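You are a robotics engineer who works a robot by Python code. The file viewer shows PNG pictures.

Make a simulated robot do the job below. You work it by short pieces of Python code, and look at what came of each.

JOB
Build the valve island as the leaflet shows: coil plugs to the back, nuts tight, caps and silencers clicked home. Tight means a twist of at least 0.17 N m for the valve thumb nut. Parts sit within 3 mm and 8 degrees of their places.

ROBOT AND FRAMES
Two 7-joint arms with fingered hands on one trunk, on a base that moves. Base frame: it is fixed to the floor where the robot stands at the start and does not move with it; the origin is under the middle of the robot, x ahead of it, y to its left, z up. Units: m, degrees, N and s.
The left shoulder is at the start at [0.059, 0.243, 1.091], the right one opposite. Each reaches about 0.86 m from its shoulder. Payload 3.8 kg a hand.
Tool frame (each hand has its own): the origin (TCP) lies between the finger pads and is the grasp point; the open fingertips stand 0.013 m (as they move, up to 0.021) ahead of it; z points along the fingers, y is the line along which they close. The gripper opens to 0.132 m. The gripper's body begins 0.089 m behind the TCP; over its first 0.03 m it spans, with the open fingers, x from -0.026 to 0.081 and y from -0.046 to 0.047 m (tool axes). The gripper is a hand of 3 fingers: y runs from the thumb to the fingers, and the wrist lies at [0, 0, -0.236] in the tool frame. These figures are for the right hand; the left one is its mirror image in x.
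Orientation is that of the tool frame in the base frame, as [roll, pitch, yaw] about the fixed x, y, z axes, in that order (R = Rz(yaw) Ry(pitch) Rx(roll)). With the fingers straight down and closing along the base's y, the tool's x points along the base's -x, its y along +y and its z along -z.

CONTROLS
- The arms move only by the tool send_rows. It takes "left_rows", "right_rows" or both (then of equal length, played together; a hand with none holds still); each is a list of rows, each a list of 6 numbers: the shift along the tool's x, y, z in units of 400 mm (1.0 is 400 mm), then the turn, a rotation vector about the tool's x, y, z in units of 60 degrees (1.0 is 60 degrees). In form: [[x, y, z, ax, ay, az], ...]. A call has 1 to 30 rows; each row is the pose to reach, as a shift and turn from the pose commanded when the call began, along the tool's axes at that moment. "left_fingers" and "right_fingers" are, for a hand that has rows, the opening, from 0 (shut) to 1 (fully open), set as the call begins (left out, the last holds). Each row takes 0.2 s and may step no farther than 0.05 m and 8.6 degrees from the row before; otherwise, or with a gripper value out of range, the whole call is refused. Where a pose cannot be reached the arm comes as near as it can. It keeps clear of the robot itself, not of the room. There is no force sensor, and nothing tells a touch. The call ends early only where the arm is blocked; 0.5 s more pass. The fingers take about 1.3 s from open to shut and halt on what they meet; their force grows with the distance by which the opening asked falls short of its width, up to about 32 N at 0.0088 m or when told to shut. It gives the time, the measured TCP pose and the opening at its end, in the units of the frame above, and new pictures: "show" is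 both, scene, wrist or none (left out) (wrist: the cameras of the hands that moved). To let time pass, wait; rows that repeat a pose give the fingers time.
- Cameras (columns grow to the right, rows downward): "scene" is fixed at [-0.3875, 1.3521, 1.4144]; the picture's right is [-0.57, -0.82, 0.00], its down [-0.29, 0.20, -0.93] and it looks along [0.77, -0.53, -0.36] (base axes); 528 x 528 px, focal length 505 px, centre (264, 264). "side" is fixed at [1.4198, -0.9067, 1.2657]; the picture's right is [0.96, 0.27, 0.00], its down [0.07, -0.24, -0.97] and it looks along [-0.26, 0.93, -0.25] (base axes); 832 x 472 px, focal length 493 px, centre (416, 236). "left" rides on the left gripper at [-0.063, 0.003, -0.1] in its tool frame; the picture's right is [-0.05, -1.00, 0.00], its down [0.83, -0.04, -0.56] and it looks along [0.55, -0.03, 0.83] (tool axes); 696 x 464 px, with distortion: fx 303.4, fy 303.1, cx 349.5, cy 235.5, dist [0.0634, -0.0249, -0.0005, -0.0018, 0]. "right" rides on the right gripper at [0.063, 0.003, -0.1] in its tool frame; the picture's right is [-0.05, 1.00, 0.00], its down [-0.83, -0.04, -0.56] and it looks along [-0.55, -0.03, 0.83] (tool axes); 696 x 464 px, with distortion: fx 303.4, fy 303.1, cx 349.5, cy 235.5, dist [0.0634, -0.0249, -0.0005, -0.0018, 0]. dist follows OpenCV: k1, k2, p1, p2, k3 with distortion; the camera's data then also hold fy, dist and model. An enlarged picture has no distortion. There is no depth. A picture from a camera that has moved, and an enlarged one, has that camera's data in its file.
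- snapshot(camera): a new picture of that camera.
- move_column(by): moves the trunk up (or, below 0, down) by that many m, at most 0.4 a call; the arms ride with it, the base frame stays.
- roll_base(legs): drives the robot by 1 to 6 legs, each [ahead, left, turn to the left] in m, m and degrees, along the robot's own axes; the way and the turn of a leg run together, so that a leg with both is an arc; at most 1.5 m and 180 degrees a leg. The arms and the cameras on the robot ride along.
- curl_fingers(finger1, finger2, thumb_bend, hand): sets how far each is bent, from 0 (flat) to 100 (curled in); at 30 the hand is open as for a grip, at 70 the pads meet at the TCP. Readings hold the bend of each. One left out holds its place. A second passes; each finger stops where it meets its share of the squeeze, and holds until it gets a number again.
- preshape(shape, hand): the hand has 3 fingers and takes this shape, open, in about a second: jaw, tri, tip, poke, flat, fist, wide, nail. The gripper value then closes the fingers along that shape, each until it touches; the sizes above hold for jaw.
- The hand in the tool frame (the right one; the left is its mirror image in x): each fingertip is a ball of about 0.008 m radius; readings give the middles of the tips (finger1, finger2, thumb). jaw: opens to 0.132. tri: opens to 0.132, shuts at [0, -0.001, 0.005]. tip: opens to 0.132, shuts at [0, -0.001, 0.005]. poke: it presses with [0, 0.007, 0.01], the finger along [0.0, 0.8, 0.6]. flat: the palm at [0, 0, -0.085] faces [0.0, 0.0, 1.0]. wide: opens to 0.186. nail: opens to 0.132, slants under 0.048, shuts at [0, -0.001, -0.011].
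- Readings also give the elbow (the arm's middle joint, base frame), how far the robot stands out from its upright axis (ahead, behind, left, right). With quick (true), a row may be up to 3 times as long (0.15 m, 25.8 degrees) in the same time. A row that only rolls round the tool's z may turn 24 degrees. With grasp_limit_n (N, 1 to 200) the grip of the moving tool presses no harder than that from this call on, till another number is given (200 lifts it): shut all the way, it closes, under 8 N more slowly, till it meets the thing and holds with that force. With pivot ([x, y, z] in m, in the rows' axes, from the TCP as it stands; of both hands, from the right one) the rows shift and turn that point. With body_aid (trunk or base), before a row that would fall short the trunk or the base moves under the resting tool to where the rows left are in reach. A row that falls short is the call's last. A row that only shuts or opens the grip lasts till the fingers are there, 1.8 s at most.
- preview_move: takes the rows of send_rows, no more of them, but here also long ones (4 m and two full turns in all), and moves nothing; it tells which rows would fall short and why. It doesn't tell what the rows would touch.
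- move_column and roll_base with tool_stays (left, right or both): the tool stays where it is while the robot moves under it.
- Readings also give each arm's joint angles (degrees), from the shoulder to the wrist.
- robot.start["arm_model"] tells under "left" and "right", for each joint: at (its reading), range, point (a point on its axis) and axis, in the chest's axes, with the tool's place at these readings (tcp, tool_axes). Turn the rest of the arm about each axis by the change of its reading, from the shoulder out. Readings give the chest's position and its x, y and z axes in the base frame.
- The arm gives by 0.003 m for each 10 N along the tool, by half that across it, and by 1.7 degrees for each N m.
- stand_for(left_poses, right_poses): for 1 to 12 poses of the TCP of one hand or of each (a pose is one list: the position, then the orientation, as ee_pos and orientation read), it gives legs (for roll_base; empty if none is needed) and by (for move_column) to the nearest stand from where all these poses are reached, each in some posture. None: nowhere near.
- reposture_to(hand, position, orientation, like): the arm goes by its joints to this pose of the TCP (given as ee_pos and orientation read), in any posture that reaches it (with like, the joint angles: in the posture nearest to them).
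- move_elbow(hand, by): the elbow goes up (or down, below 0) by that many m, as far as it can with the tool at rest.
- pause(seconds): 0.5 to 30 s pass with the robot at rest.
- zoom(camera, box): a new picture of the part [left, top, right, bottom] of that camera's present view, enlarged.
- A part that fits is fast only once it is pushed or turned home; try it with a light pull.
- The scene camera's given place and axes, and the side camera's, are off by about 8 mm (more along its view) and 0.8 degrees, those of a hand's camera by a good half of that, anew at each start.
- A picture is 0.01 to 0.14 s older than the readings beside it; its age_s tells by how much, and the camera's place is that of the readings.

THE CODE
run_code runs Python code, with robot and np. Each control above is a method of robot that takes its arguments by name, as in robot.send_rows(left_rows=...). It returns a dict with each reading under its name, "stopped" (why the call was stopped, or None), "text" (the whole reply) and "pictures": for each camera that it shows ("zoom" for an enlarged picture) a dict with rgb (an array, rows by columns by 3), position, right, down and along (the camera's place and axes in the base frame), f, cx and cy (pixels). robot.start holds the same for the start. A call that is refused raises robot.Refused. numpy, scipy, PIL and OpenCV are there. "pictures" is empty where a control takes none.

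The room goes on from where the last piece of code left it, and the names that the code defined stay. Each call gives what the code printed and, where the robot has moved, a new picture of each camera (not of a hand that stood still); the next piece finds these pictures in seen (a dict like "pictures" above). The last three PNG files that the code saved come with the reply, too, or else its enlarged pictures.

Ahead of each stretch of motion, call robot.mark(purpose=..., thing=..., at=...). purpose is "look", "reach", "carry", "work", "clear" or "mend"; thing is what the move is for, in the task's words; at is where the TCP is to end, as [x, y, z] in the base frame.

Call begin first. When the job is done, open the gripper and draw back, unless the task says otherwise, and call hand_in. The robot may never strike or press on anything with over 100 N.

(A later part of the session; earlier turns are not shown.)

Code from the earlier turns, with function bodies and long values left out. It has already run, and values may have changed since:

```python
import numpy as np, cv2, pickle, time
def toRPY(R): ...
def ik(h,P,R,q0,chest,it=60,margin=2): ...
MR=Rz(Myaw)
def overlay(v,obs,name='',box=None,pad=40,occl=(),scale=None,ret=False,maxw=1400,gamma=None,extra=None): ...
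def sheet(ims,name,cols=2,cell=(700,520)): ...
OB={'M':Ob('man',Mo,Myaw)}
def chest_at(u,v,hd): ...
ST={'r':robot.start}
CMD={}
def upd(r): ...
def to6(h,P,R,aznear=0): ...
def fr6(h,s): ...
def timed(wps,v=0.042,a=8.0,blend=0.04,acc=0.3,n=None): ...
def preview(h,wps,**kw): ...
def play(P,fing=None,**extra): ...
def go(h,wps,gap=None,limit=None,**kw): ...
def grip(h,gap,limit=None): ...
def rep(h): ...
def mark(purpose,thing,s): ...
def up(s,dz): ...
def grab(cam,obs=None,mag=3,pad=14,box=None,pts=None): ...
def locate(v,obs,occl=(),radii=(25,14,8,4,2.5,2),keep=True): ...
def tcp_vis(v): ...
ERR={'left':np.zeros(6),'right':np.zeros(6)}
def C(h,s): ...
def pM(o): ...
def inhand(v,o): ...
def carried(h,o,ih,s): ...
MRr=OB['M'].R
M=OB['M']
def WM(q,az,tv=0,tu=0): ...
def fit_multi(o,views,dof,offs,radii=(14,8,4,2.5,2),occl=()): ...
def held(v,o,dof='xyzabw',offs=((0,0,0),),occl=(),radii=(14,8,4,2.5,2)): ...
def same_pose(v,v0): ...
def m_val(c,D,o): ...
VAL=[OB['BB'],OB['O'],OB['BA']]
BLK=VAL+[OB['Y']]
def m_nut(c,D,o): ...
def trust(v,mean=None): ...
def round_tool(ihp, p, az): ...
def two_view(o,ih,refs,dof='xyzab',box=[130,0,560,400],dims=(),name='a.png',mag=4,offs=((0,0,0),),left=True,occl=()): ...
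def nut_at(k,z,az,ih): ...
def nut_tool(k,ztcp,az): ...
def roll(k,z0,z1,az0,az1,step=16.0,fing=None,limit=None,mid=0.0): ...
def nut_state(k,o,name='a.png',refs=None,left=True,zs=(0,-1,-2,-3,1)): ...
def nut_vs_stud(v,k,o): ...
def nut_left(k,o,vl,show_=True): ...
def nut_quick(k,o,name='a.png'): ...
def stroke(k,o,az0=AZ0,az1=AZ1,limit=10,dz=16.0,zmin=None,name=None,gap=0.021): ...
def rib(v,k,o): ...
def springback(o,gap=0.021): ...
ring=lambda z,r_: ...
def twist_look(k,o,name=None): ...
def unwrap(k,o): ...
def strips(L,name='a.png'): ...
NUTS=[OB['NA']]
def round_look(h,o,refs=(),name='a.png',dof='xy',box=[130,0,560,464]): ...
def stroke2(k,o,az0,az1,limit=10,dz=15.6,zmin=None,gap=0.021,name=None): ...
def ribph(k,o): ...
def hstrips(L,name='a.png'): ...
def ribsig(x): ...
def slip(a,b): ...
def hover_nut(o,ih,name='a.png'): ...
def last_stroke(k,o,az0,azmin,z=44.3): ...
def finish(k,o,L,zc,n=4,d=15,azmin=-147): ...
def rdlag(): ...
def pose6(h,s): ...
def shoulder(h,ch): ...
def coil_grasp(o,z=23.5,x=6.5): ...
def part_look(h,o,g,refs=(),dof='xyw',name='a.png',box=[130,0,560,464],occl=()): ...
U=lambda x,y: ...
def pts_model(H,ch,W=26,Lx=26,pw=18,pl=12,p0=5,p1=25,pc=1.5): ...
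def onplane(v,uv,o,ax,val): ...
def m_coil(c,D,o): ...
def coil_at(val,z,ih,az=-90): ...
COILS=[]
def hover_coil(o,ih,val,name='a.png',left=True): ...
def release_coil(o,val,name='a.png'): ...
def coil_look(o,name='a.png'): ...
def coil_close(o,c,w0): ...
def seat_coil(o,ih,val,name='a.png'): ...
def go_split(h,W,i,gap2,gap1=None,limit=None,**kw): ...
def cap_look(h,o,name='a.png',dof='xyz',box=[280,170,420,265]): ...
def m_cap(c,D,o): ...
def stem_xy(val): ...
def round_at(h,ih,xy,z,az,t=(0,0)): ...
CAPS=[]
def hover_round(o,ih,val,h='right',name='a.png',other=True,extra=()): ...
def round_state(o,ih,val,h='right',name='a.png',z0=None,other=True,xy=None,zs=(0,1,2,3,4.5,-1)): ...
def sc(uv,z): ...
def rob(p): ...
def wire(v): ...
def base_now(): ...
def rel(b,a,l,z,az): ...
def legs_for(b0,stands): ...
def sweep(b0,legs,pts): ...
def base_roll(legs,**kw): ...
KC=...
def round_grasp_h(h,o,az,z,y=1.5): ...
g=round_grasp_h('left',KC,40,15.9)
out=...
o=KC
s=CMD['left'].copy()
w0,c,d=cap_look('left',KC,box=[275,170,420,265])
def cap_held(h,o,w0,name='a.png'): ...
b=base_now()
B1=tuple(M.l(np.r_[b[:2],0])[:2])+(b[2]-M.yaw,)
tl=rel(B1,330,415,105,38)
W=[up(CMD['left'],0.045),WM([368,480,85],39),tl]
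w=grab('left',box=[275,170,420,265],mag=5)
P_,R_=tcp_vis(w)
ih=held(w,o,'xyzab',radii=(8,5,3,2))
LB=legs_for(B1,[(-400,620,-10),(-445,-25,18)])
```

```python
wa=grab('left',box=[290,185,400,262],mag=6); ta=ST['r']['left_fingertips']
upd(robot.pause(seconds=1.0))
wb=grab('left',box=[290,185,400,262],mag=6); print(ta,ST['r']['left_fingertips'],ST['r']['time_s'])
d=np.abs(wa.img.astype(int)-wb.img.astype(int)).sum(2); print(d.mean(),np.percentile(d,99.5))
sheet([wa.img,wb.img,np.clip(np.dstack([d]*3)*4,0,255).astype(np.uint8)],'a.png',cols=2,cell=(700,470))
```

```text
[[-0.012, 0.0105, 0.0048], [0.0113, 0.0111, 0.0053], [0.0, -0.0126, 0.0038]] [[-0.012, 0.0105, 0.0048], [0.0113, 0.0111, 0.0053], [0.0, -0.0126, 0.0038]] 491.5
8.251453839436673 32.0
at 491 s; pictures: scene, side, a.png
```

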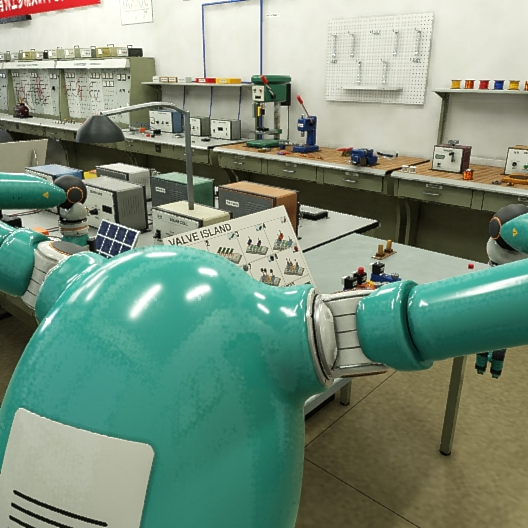

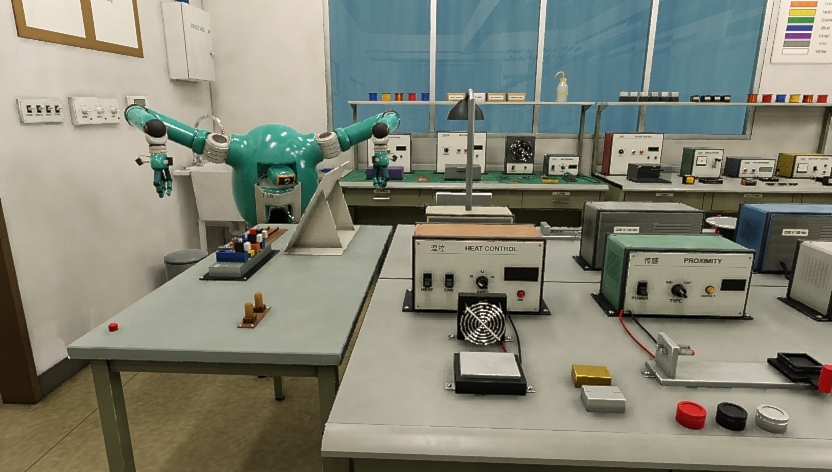

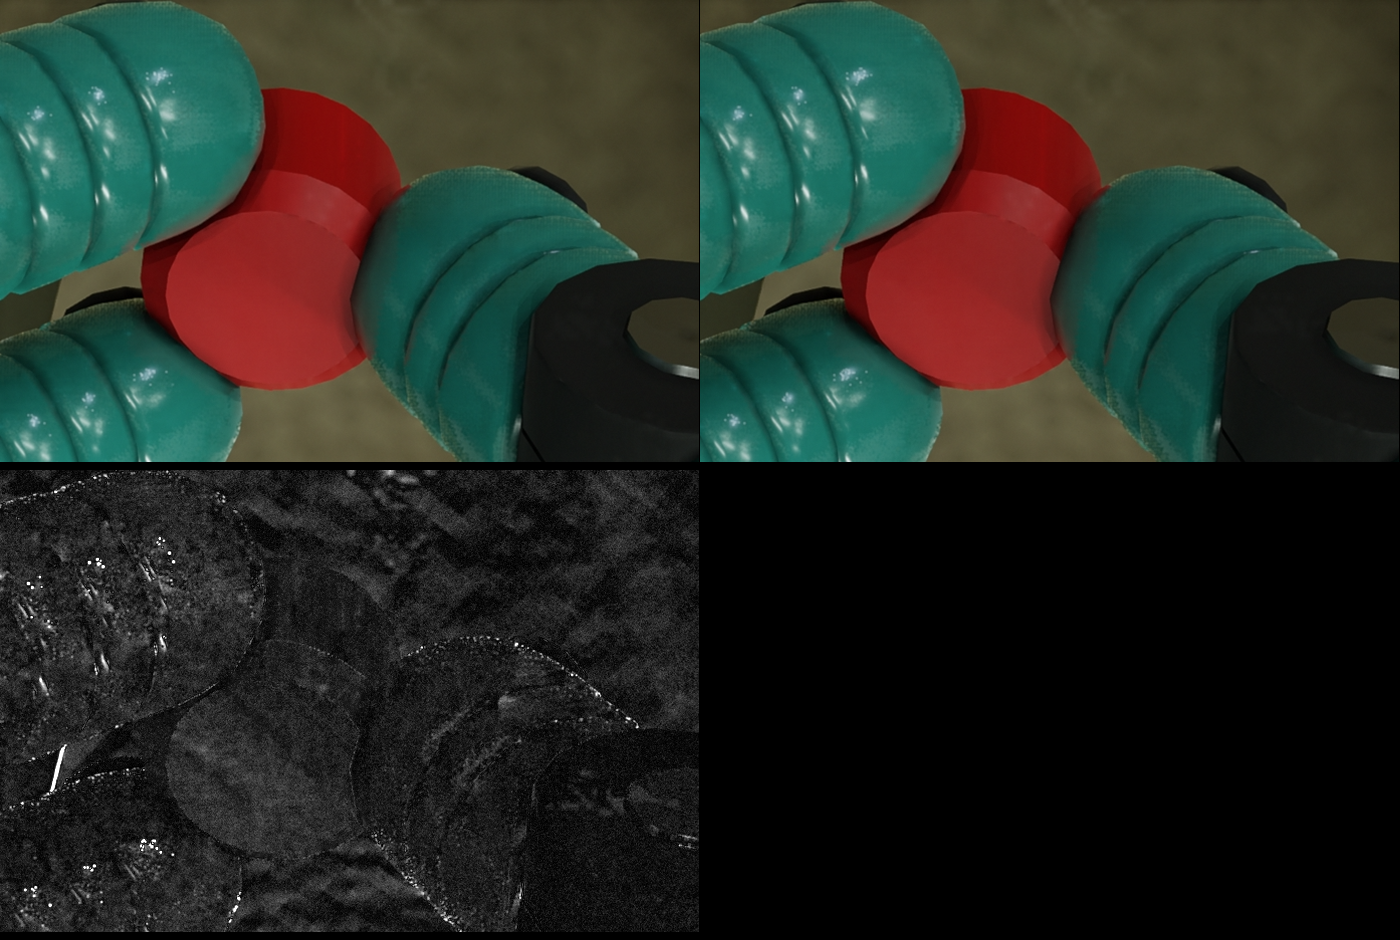

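```python
mark('carry','cap',WM([28,72,88],120))
r=base_roll(LB)
b=base_now(); B2=tuple(M.l(np.r_[b[:2],0])[:2])+(b[2]-M.yaw,)
ch=chest_at(B2[0]/1000,B2[1]/1000,B2[2]); out=[]
for h,n,s in [('left','stem1',WM([28,72,80],150)),('right','KA',WM([-101,-471,-18],-90)),('right','stem4',WM([28,-72,80],-80)),('right','EXr',WM([0,-118,30],-90)),('right','EXl',WM([0,118,30],90)),('right','SA',WM([180,-419,10],0))]:
    P,R=fr6(h,s); out.append('%s %.3f'%(n,np.linalg.norm(P-R[:,2]*0.236-shoulder(h,ch))))
print(out)
refs=BLK+NUTS+COILS+CAPS
for h in('right','left'):
    v=grab(h,[M],mag=5,pad=15); trust(v); f=locate(v,[M]+refs,radii=(14,8,4,2.5,2),keep=False); s=to6(h,*tcp_vis(v),CMD[h][3]); print(h,'vis-cmd',np.round((s-CMD[h])[:3]@MR*1000,1),np.round((s-CMD[h])[3:],2))
    overlay(v,[M]+refs,'a.png' if h=='right' else 'b.png',maxw=700)
```

```text
t 500.8 None base [-469.  -38.] 16.42
turn 85.10000000000002 85.29991273342662 85.31544923143406
left t=500.8 at [-279.8  460.4  104.8] [123.4   0.1   0.1] rd-cmd [-1.4 -0.7 -0.5] [0.  0.1 0.1] gap 0.0087 q [98, 125, -74, 131, -72, 81, 46]
right t=500.8 at [ -35.6 -349.6  118.7] [-83.5  -0.2   0. ] rd-cmd [ 0.1 -0.5 -1.6] [-0.2 -0.2  0. ] gap 0.0272 q [85, 127, -60, 128, -67, 79, 36]
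['stem1 0.531', 'KA 0.330', 'stem4 0.395', 'EXr 0.350', 'EXl 0.485', 'SA 0.540']
fit n 897 inl 0.89 med 0.48 {}
 view shift (M, mm) [-0.14 -0.11 -1.01] rot [ 0.   -0.06  0.07] sd [0.11 0.08 0.12]
right vis-cmd [0.5 0.2 0.3] [-0.09 -0.07 -0.18]
fit n 117 inl 0.99 med 0.12 {}
 view shift (M, mm) [-0.78 -1.66  0.83] rot [ 0.07 -0.11  0.03] sd [0.69 1.05 0.91]
left vis-cmd [-0.9 -1.3  0.4] [ 0.05  0.22 -0.02]
at 501 s; pictures: scene, right, left, side, a.png, b.png
```

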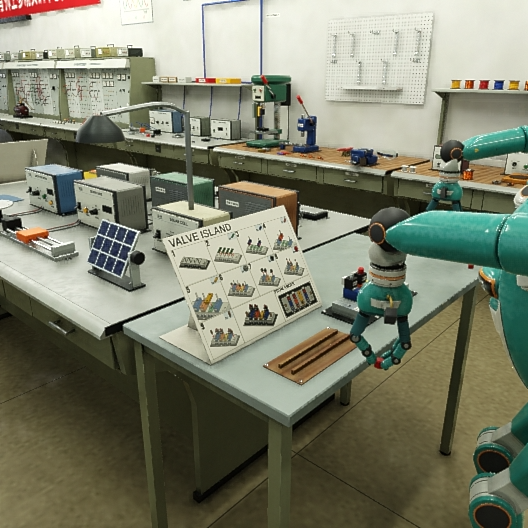

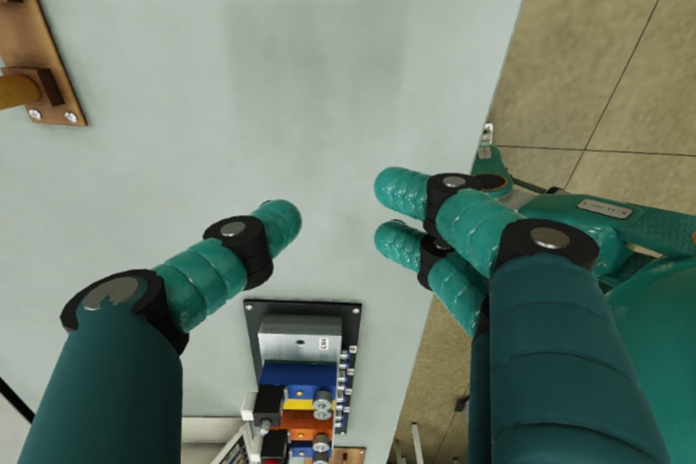

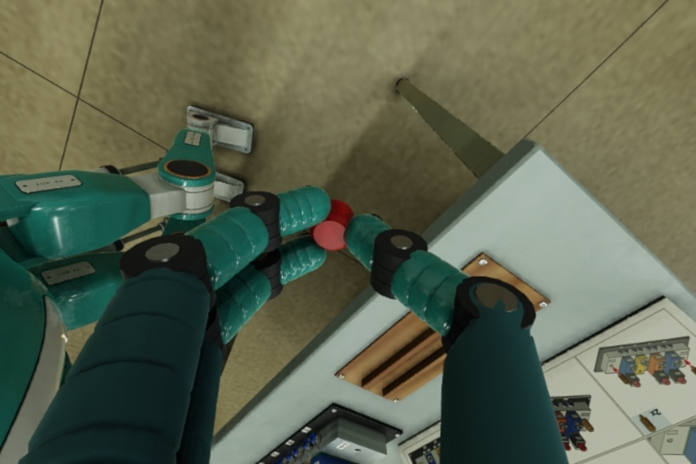

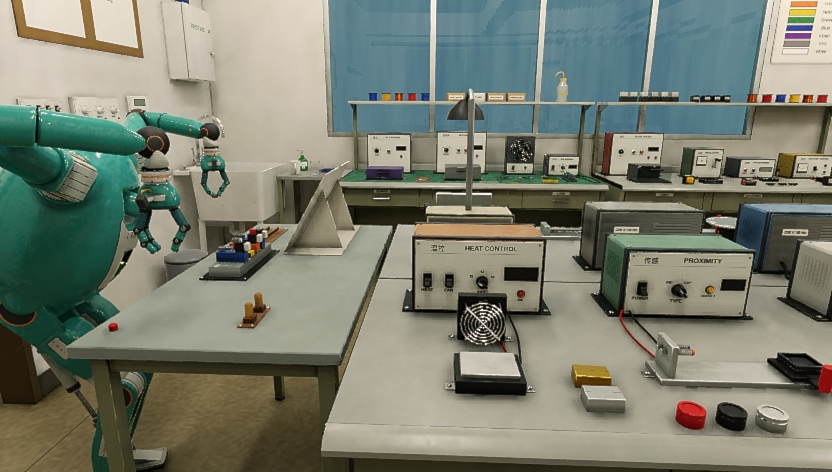

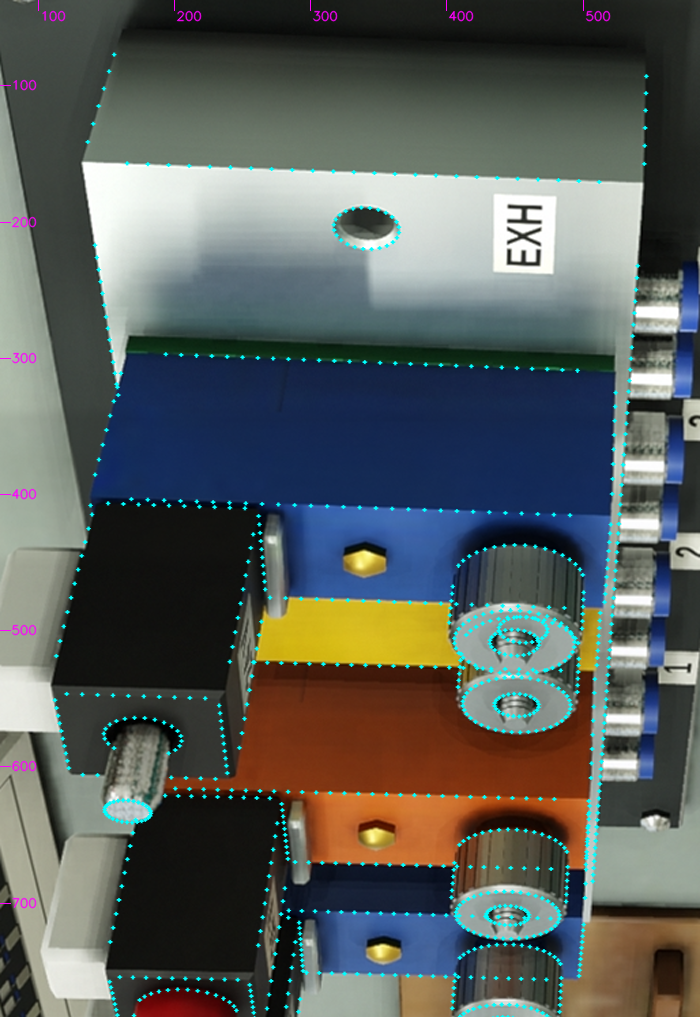

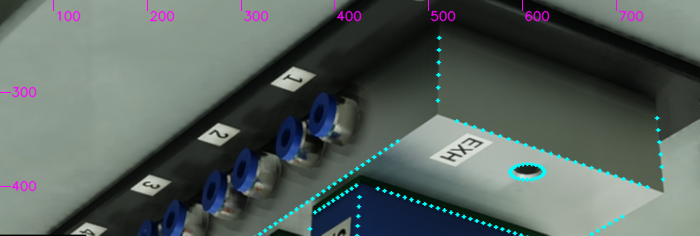

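```python
ERR['left']=np.r_[MR@np.array([-0.6,-0.5,0.3])/1000,0,0.1,-0.05]
val=VAL[0]; xy=stem_xy(val); tg=round_at('left',ih,xy,73.5,100); print(xy,M.l(tg[:3]),tg[3:])
W=[up(tg,0.022)+np.r_[MR@np.array([-0.004,0.005,0]),1,0,0],tg]; bl=[0.02]; vv=[0.042,0.012]
P=timed([CMD['left']]+W,blend=bl,v=vv); print(np.round(np.c_[[M.l(p[:3]) for p in P],P[:,3]],0)[-6:])
r=preview('left',W,blend=bl)
if 'every row' in r['text']:
    mark('carry','cap',tg); go('left',W,blend=bl,v=vv)
    v,ih=hover_round(o,ih,val,h='left',other=False)
```

```text
[27.4084 72.084 ] [28.8323 73.3769 88.5895] [100.    -0.1    0.05]
[[-19. 134. 110. 104.]
 [  3. 106. 110. 103.]
 [ 18.  88. 110. 102.]
 [ 25.  78. 105. 101.]
 [ 28.  75.  94. 100.]
 [ 29.  73.  89. 100.]]
left 16 every row is in reach
left fingertips at the last pose, as now bent (base frame): [[0.516, 0.437, 0.918], [0.523, 0.414, 0.918], [0.541, 0.435, 0.92]]
left t=504.6 at [27.1 72.5 88.8] [100.3  -0.1   0.1] rd-cmd [-1.6 -0.8 -0.1] [ 0.3 -0.   0. ] gap 0.0083 q [117, 32, -74, 81, -84, 93, 69]
fit n 607 inl 0.91 med 0.39 {}
 view shift (M, mm) [-0.45  1.01  0.36] rot [-0.09 -0.15  0.06] sd [0.05 0.03 0.03]
 tcp(vis) [27.71 72.48 89.5 ] [100.32  -0.12  -0.01] err [-1.03 -0.81  0.57] [ 0.32 -0.02 -0.06]
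fit n 50 inl 1.00 med 0.18 {}
 own cam ([27.18, 72.57, 74.22], [0.81, -1.52, 47.41])
 in hand [-0.14  0.6  14.94] tips [[-0.012, 0.0105, 0.0048], [0.0117, 0.0109, 0.0044], [0.0002, -0.0127, 0.0036]]
 vs stem [-0.23  0.48  5.42]
at 505 s; pictures: scene, left, side, a.png
```

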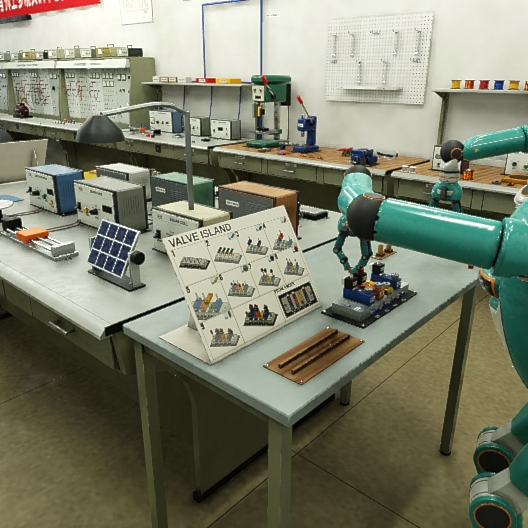

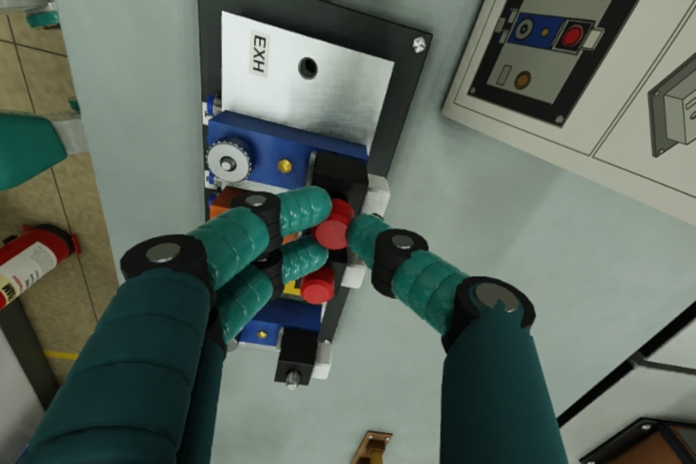

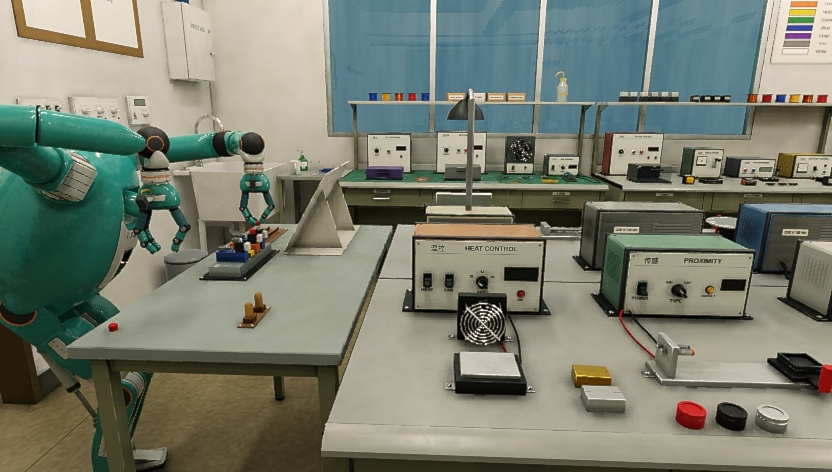

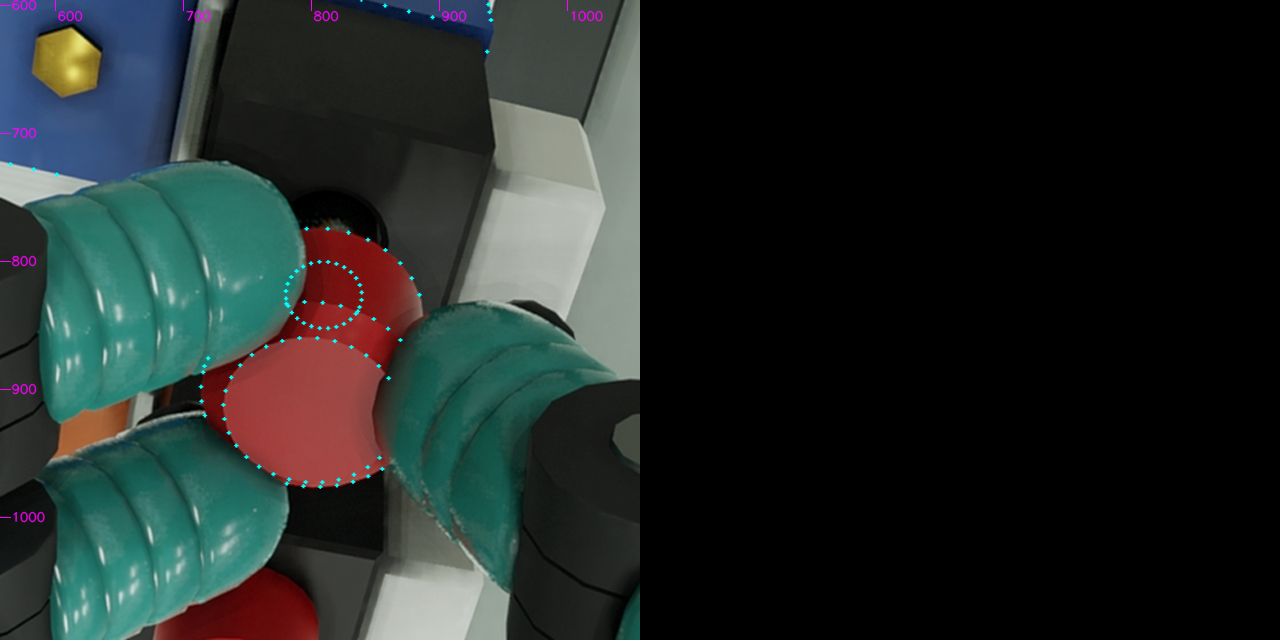

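```python
h='left'; az=100
a=round_at(h,ih,xy,70.3,az); b=round_at(h,ih,xy,59.0,az)
mark('carry','cap',b); go(h,[a,b],v=[0.003,0.004],blend=0.0008)
v,e0=round_state(o,ih,val,h=h,z0=59.2,other=False,name='b.png')
if pM(o)[0][2]<61.5:
    s1=CMD[h].copy(); s2=up(s1,-0.006); mark('work','cap',s2)
    play({h:np.vstack([s1,timed([s1,s2],v=0.002),s2])},{h:0},grasp_limit_n=20); rep(h)
    v,e1=round_state(o,ih,val,h=h,z0=59.0,other=False,zs=(0,0.7,-0.6,1.5))
```

```text
left t=506.3 at [28.7 71.8 74.8] [99.8 -0.1 -0. ] rd-cmd [-0.2 -1.   1.1] [ 0.1 -0.1 -0.1] gap 0.0083 q [116, 31, -74, 81, -86, 91, 68]
fit n 559 inl 0.89 med 0.42 {}
 view shift (M, mm) [-1.76 -0.43  0.56] rot [-0.01 -0.09  0.06] sd [0.05 0.03 0.03]
 tcp [28.02 72.48 74.38] err [-1.03 -0.39  1.01] [ 0.19 -0.09 -0.19] rd-cmd [-0.2 -1.   1.1]
fit n 46 inl 0.93 med 0.35
 part [27.33, 71.48, 58.75] free ([27.54, 72.07, 59.38], [0.83, -1.03, -0.01]) in hand [ 0.83  0.87 15.64] tips [[-0.012, 0.0105, 0.0048], [0.012, 0.0096, 0.0049], [0.0003, -0.0129, 0.0023]]
left t=508.2 at [28.1 72.6 72.4] [99.8 -0.1 -0.1] rd-cmd [-0.9 -0.1  4.7] [ 0.1 -0.1 -0.2] gap 0.0082 q [116, 31, -74, 81, -86, 91, 68]
fit n 569 inl 0.89 med 0.45 {}
 view shift (M, mm) [-1.46 -0.02  0.07] rot [-0.07 -0.01  0.05] sd [0.05 0.03 0.03]
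 tcp [28.65 72.85 72.9 ] err [-0.4  -0.01  5.53] [ 0.19 -0.12 -0.34] rd-cmd [-0.9 -0.1  4.7]
fit n 47 inl 0.89 med 0.23
 part [27.43, 72.28, 59.4] free ([27.5, 72.59, 59.68], [0.52, -0.37, -0.0]) in hand [ 0.31  1.35 13.5 ] tips [[-0.011, 0.0095, 0.0049], [0.012, 0.01, 0.0037], [-0.0005, -0.0114, 0.0025]]
at 508 s; pictures: scene, left, side, b.png, a.png
```

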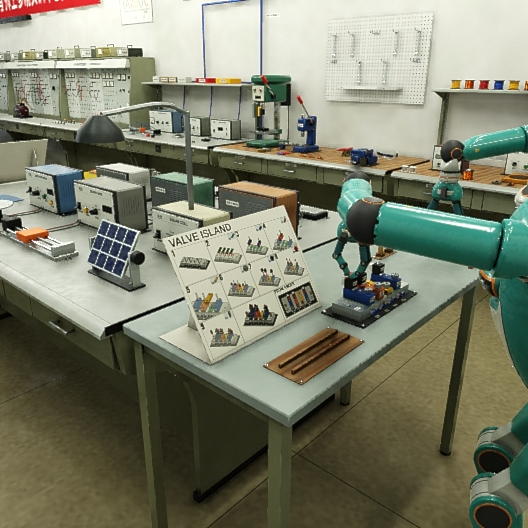

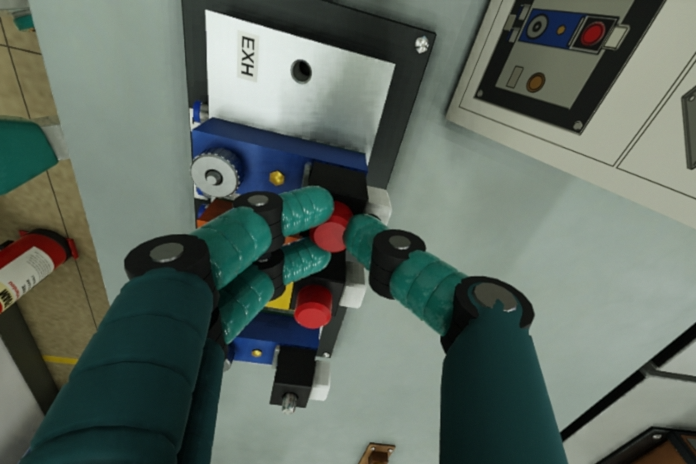

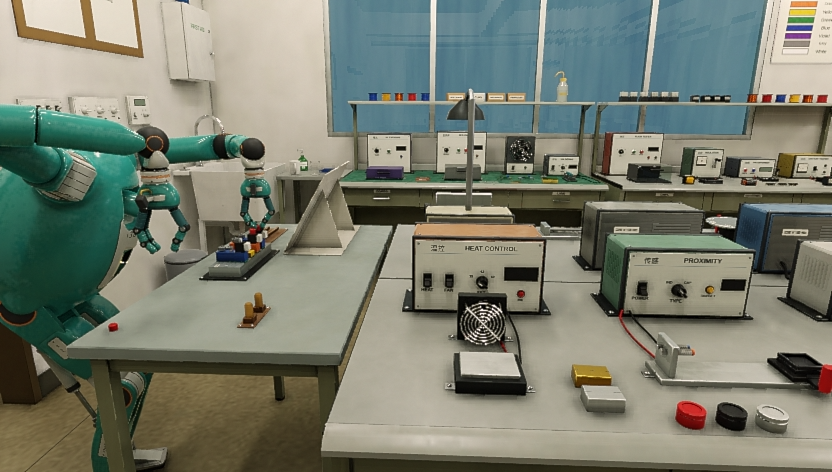

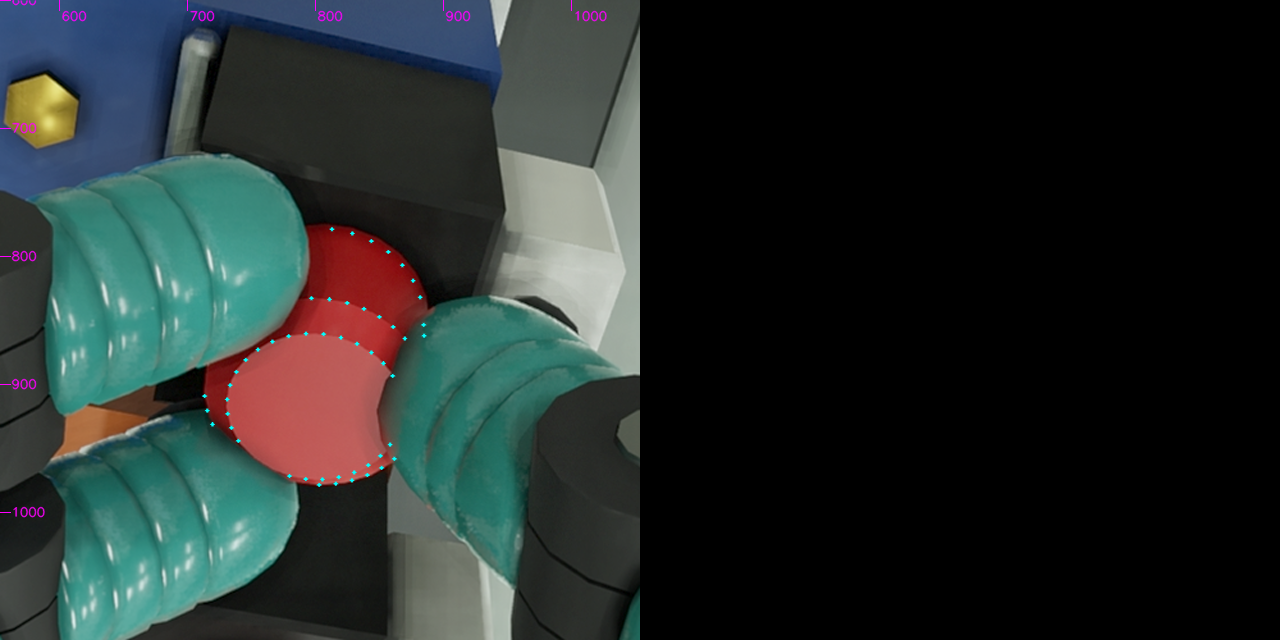

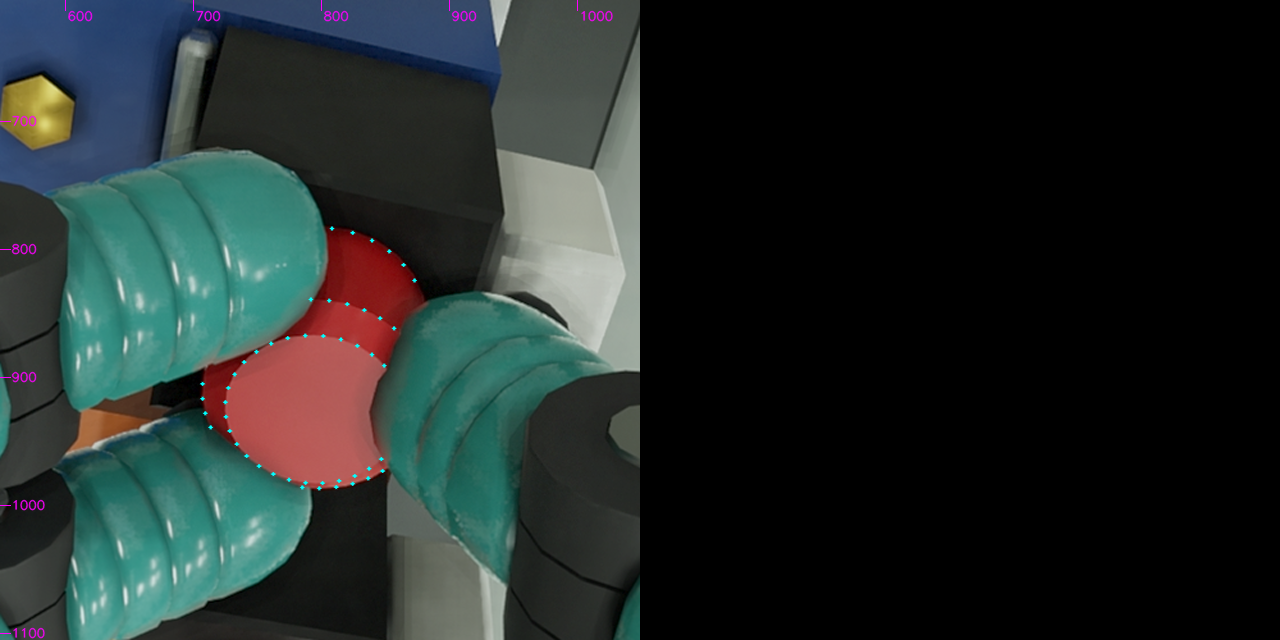

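```python
def axis_z(o,v,xy,z0):
    c=o.copy(); c.p=M.w([xy[0],xy[1],z0]); c.R=MRr.copy(); fit_multi(c,[v],'z',[(0,0,z) for z in(0,1,2,3,-1)],radii=(5,3,2)); print(' z on the axis',pM(c)[0][2]); return pM(c)[0][2]
axis_z(o,v,xy,59.2)
s3=up(CMD[h],0.0078); mark('work','cap',s3)
play({h:timed([CMD[h],s3],v=0.003)},{h:0},grasp_limit_n=10); rep(h)
v,e2=round_state(o,ih,val,h=h,z0=59.2,other=False,zs=(0,1,2,3,-0.6)); axis_z(o,v,xy,59.2)
```

```text
fit n 47 inl 0.87 med 0.31
 z on the axis 59.08
left t=509.7 at [29.4 73.  74.7] [99.8 -0.1  0.1] rd-cmd [ 0.5  0.3 -0.8] [ 0.1 -0.1 -0. ] gap 0.0069 q [116, 31, -74, 81, -85, 91, 68]
fit n 556 inl 0.89 med 0.42 {}
 view shift (M, mm) [-0.01  0.12 -1.52] rot [-0.11 -0.1   0.01] sd [0.05 0.03 0.03]
 tcp [28.57 72.94 74.65] err [-0.48  0.08 -0.52] [ 0.13 -0.16 -0.14] rd-cmd [ 0.5  0.3 -0.8]
fit n 42 inl 0.95 med 0.24
 part [27.48, 72.58, 59.76] free ([27.53, 72.59, 59.71], [0.19, -0.2, -0.0]) in hand [ 0.13  1.14 14.89] tips [[-0.0119, 0.0098, 0.0044], [0.0119, 0.0096, 0.0053], [0.001, -0.0118, 0.0039]]
fit n 39 inl 0.72 med 0.93
 z on the axis 58.96
at 510 s; pictures: scene, side, a.png
```

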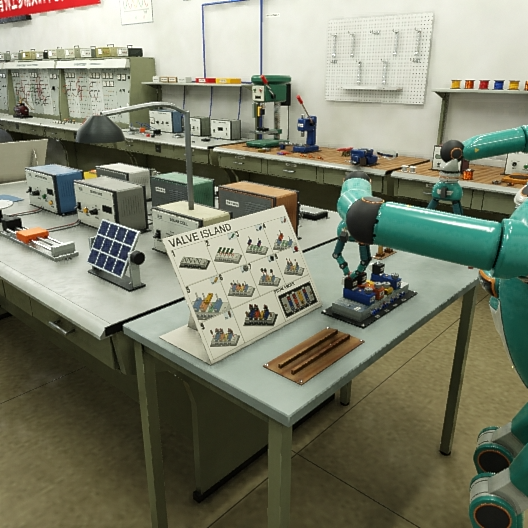

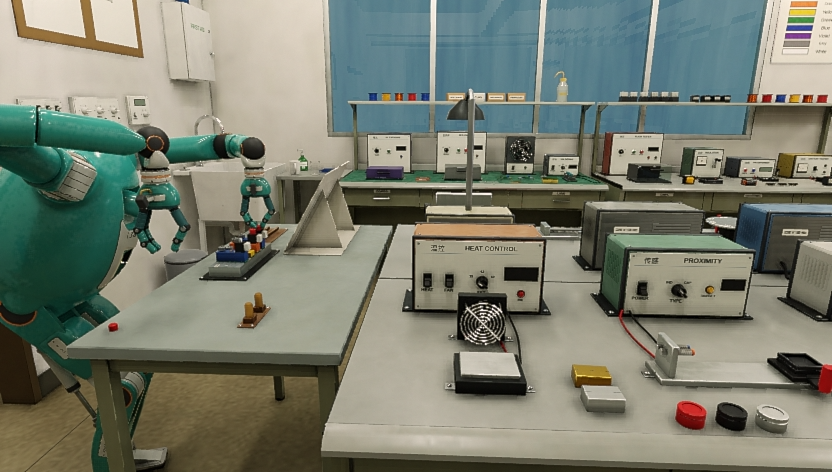

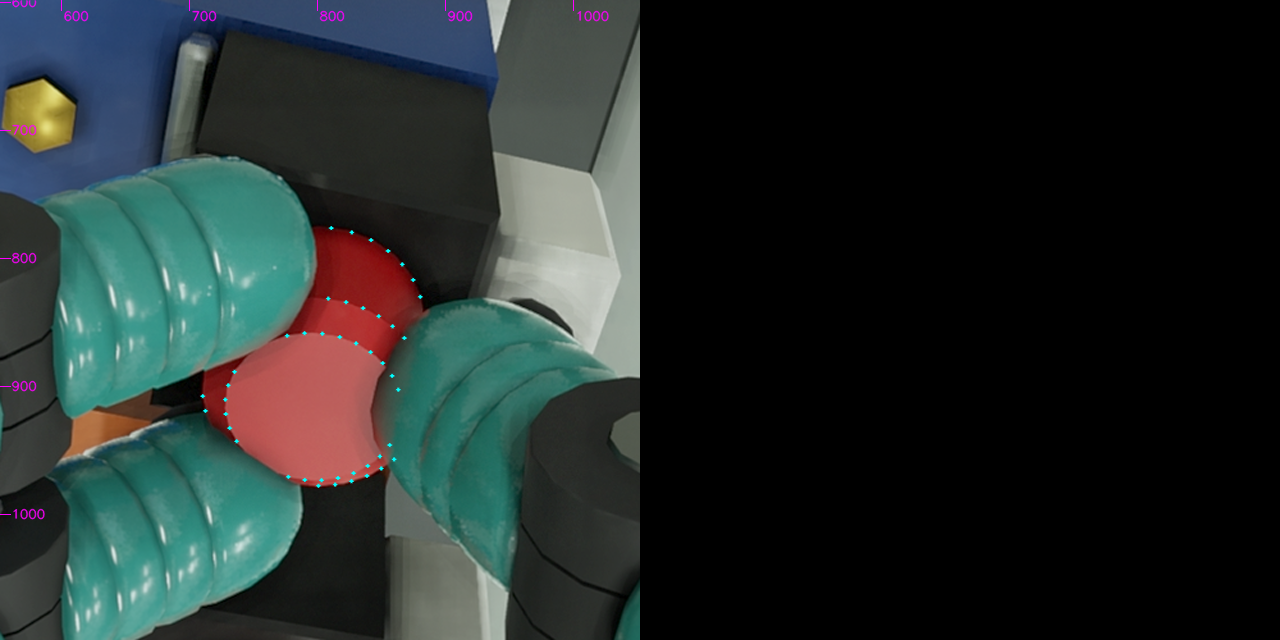

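```python
go(h,[up(CMD[h],0.0013)],v=0.002)
v,e3=round_state(o,ih,val,h=h,z0=59.2,other=False,zs=(0,1,2,3,-0.6)); axis_z(o,v,xy,59.2)
```

```text
left t=510.4 at [29.2 73.  75.2] [99.8 -0.   0.1] rd-cmd [ 0.2  0.2 -1.6] [ 0.1 -0.1  0. ] gap 0.0068 q [116, 31, -74, 81, -85, 92, 68]
fit n 561 inl 0.89 med 0.44 {}
 view shift (M, mm) [-0.88  0.38 -0.14] rot [-0.06 -0.15  0.05] sd [0.06 0.03 0.03]
 tcp [28.28 72.95 75.28] err [-0.77  0.09 -1.19] [ 0.18 -0.12 -0.13] rd-cmd [ 0.2  0.2 -1.6]
fit n 36 inl 0.97 med 0.26
 part [27.49, 72.51, 59.67] free ([27.54, 72.53, 59.62], [0.2, -0.29, -0.0]) in hand [ 0.26  0.87 15.61] tips [[-0.0115, 0.0089, 0.0055], [0.0119, 0.0096, 0.0053], [0.001, -0.0118, 0.0039]]
fit n 35 inl 0.60 med 0.98
 z on the axis 58.89
at 510 s; pictures: scene, side, a.png
```

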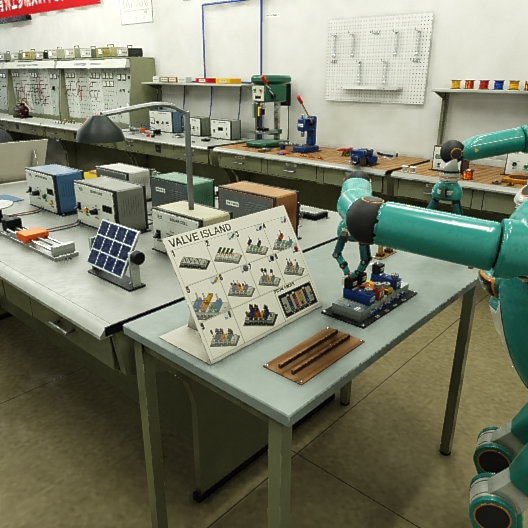

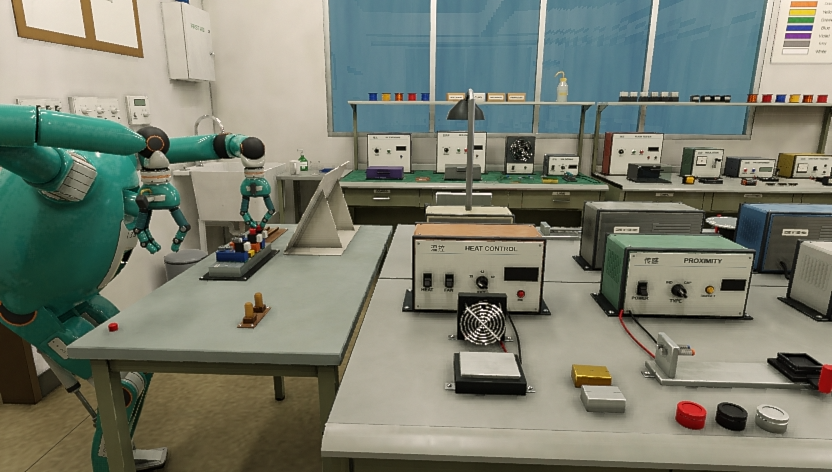

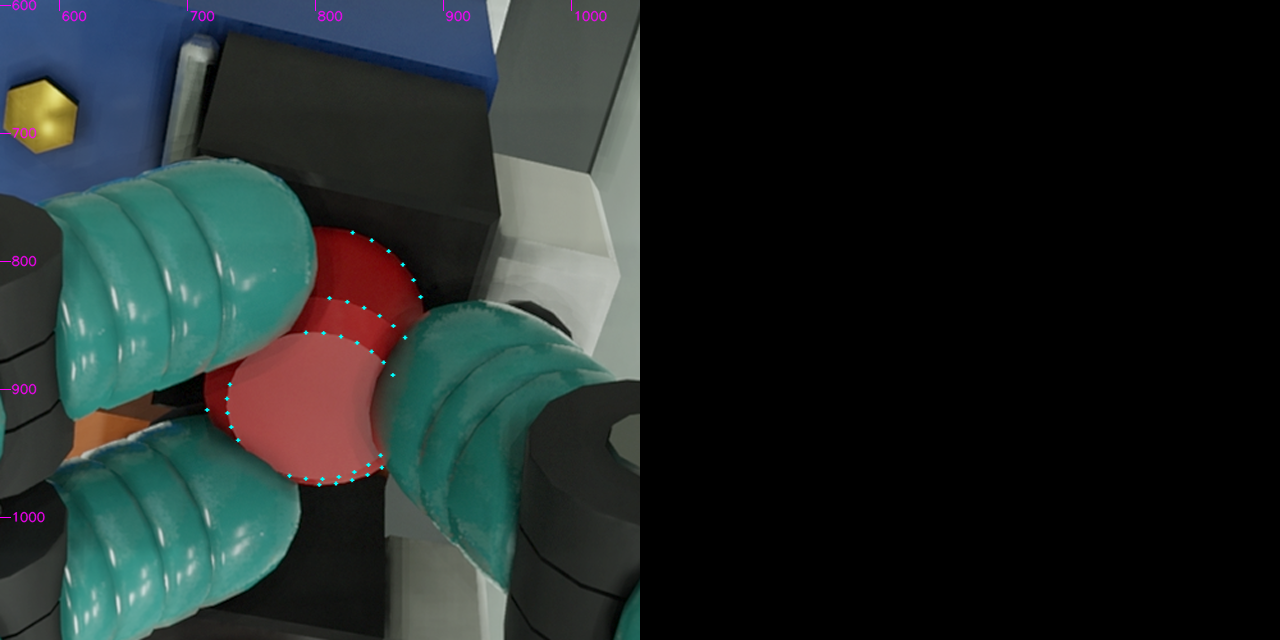

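```python
mark('clear','cap',CMD['left']); grip('left',0.03)
o.p=M.w([27.45,72.3,59.25]); o.R=MRr.copy(); CAPS.append(o); val.o['cap']=True; COILS[2].o['cap']=True
KA=OB['KA']; ERR['right']=np.r_[MR@np.array([0.3,0.0,0.3])/1000,0,0,-0.1]
g=round_grasp_h('right',KA,-85,15.5); Wr=[up(C('right',g),0.05),C('right',g)]
tl=WM([-95,300,90],112); tl[4:]=np.array([-15.77,-12.31])*0.9
Wl=[up(CMD['left'],0.035),tl]
r1=preview('right',Wr,blend=0.03); r2=preview('left',Wl,blend=0.02)
q=np.array(ST['r']['right_joint angles']); chn=(np.array(ST['r']['chest position']),np.array(ST['r']['chest axes']).T)
for s in timed([CMD['right']]+Wr,blend=0.03): q,e=ik('right',*fr6('right',s),q,chn)
print(np.round(q),e)
if 'every row' in r1['text'] and 'every row' in r2['text']:
    mark('reach','cap',g)
    Pl=timed([CMD['left']]+Wl,blend=0.02,v=[0.025,0.042]); Pr=timed([CMD['right']]+Wr,blend=0.03,v=[0.042,0.018],n=len(Pl))
    play({'right':Pr,'left':Pl},{'right':0.031/0.132}); rep('left'); rep('right')
    w0,c,d=cap_look('right',KA)
```

```text
left t=511.6 at [28.2 72.6 75.6] [99.8 -0.1  0.1] rd-cmd [-0.8 -0.2 -1.2] [ 0.1 -0.1 -0. ] gap 0.0306 q [116, 31, -74, 81, -85, 92, 68]
right 9 every row is in reach
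right fingertips at the last pose, as now bent (base frame): [[0.51, -0.147, 0.812], [0.503, -0.124, 0.811], [0.55, -0.122, 0.813]]
left 11 every row is in reach
left fingertips at the last pose, as now bent (base frame): [[0.334, 0.618, 0.916], [0.348, 0.6, 0.924], [0.379, 0.636, 0.922]]
[ 77. 136. -95. 127. -79.  47.  16.] 3.3057105985065635e-07
left t=514.3 at [-96.1 299.1  89.3] [112.3 -14.1 -11.2] rd-cmd [-0.7 -0.7 -1. ] [ 0.2  0.1 -0.2] gap 0.0307 q [94, 87, -61, 119, -73, 74, 59]
right t=514.3 at [ -98.6 -472.9  -17.4] [-85.4   0.1   0.3] rd-cmd [ 0.7 -1.8  0.8] [-0.4  0.1  0.2] gap 0.0306 q [76, 136, -94, 127, -78, 47, 16]
fit n 96 inl 0.99 med 0.29 {}
fit n 96 inl 0.98 med 0.28 {}
 z fixed [-101.68, -470.59, -33.74] [-1.1   2.07 16.68] free [-101.68, -470.7, -33.56] [-1.    2.08 16.49] tips [[0.0117, 0.0245, 0.0044], [-0.0124, 0.0235, 0.0052], [-0.0005, -0.0251, 0.0039]]
at 514 s; pictures: scene, right, left, side, a.png
```

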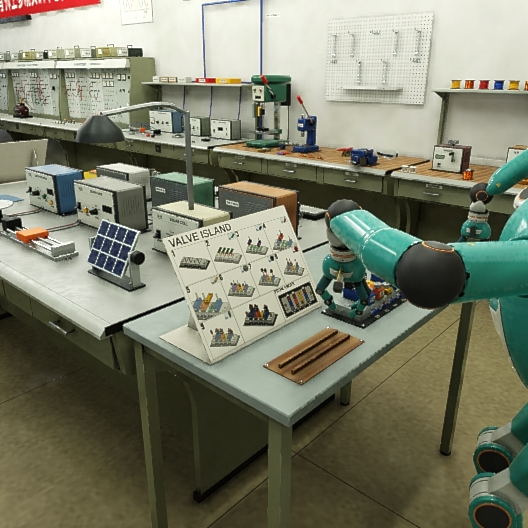

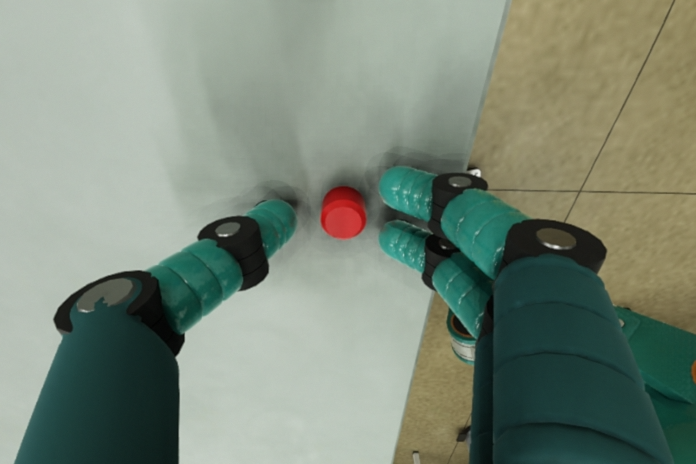

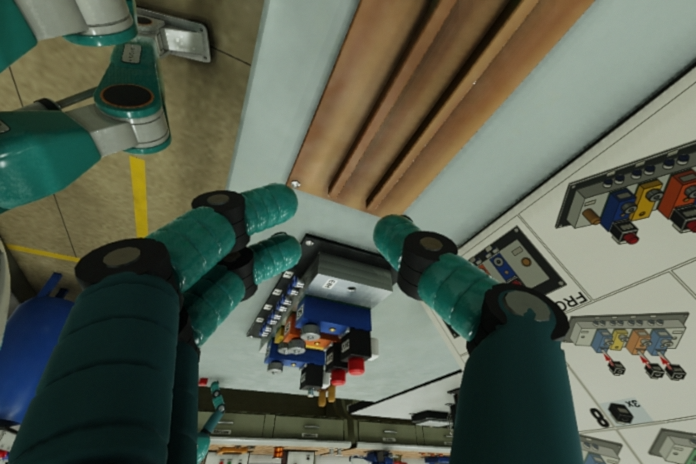

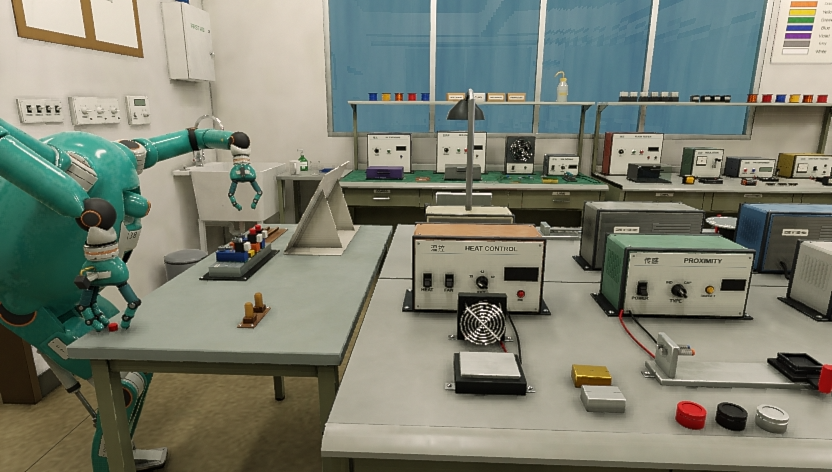

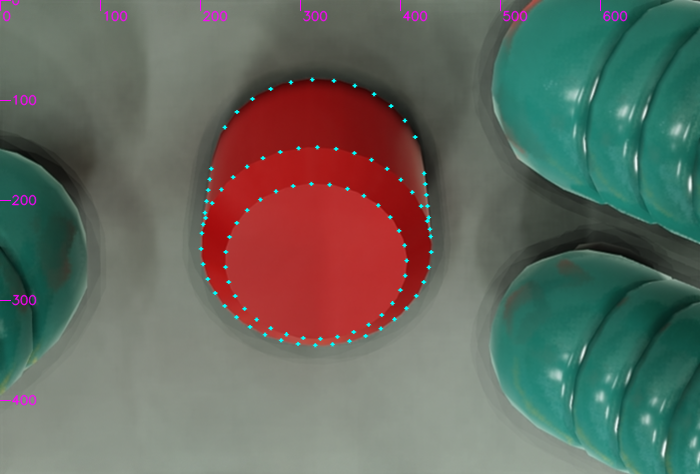

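```python
KA.p=c.p.copy(); o=KA; h='right'
s=CMD[h].copy(); P_,R_=fr6(h,s); s[:3]=P_+R_@np.array([-0.0012,0.0003,0.0011]); go(h,[s],v=0.004)
w0,c,d=cap_look(h,KA,name='b.png'); o.p=c.p.copy()
grip(h,0,limit=8)
ih=cap_held(h,o,w0,name='b.png'); e=toRPY(ih[1]); tilt=np.degrees(np.arccos(-ih[1][2,2])); print(tilt)
if abs(ih[0][0])<0.0018 and 0.0138<ih[0][2]<0.0162 and tilt<3:
    ERR[h]=np.r_[MR@np.array([0.3,0.0,0.7])/1000,0,0.05,-0.1]
    val=VAL[2]; xy=stem_xy(val); az=-82; tg=round_at(h,ih,xy,73.5,az)
    W=[up(CMD[h],0.05),WM([-20,-280,100],-83),up(tg,0.02)+np.r_[MR@np.array([-0.001,-0.005,0]),0,0,0],tg]; bl=[0.03,0.06,0.018]; vv=[0.025,0.042,0.042,0.012]
    r=preview(h,W,blend=bl)
    if 'every row' in r['text']:
        mark('carry','cap',tg); go(h,W,blend=bl,v=vv)
        v,ih=hover_round(o,ih,val)
```

```text
right t=515.0 at [ -99.3 -471.1  -18.9] [-85.4   0.    0.2] rd-cmd [ 0.4 -1.3  0.4] [-0.4  0.   0.1] gap 0.0306 q [76, 136, -94, 127, -79, 47, 16]
fit n 96 inl 0.94 med 0.40 {}
fit n 96 inl 0.98 med 0.29 {}
 z fixed [-101.04, -470.4, -33.74] [ 0.31  1.05 15.18] free [-101.03, -470.2, -34.11] [ 0.11  1.02 15.55] tips [[0.0117, 0.0245, 0.0044], [-0.0124, 0.0235, 0.0052], [-0.0005, -0.0251, 0.0039]]
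right t=516.3 at [ -99.4 -471.1  -18.8] [-85.4   0.    0.2] rd-cmd [ 0.3 -1.3  0.5] [-0.4  0.   0.1] gap 0.0096 q [76, 136, -94, 127, -79, 47, 16]
fit n 69 inl 0.91 med 0.49
[ 0.73  1.5  15.18]
fit n 72 inl 0.96 med 0.23
 part ([-101.68, -471.24, -33.15], [-0.39, 0.79, -12.98]) in hand [ 1.09  1.75 14.59] [179.56  -0.68 -72.39]
 tips in part [[-8.2, -14.1, 9.5], [-12.7, 10.1, 9.0], [14.6, 6.0, 10.9]]
0.8122883585706772
right 15 every row is in reach
right fingertips at the last pose, as now bent (base frame): [[0.556, 0.274, 0.917], [0.549, 0.297, 0.917], [0.577, 0.295, 0.918]]
right t=520.1 at [ 29.3 -69.9  86.1] [-82.3  -0.2   0. ] rd-cmd [ 0.4  0.6 -1.6] [-0.3 -0.2 -0.1] gap 0.0092 q [99, 67, -60, 112, -85, 97, 77]
fit n 697 inl 0.88 med 0.37 {}
 view shift (M, mm) [-0.3  -1.36  0.37] rot [ 0.12  0.04 -0.01] sd [0.06 0.03 0.03]
 tcp(vis) [ 29.73 -70.92  87.88] [-82.25  -0.21   0.01] err [ 0.87 -0.41  0.15] [-0.25 -0.16 -0.09]
fit n 65 inl 0.94 med 0.22 {}
 own cam ([27.69, -72.45, 73.26], [-0.53, -0.59, -9.93])
fit n 1167 inl 0.90 med 0.42 {}
 view shift (M, mm) [-0.8   0.29  0.33] rot [-0.   -0.12  0.06] sd [0.08 0.05 0.08]
fit n 95 inl 0.92 med 0.33 {}
 both ([27.79, -72.08, 72.69], [-0.2, -1.0, -9.93])
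 in hand [ 0.93  1.99 14.85] tips [[0.012, 0.0137, 0.0049], [-0.0124, 0.0107, 0.0055], [0.0005, -0.0121, 0.0034]]
 vs stem [ 0.29 -0.33  3.89]
at 520 s; pictures: scene, right, side, b.png, a.png
```

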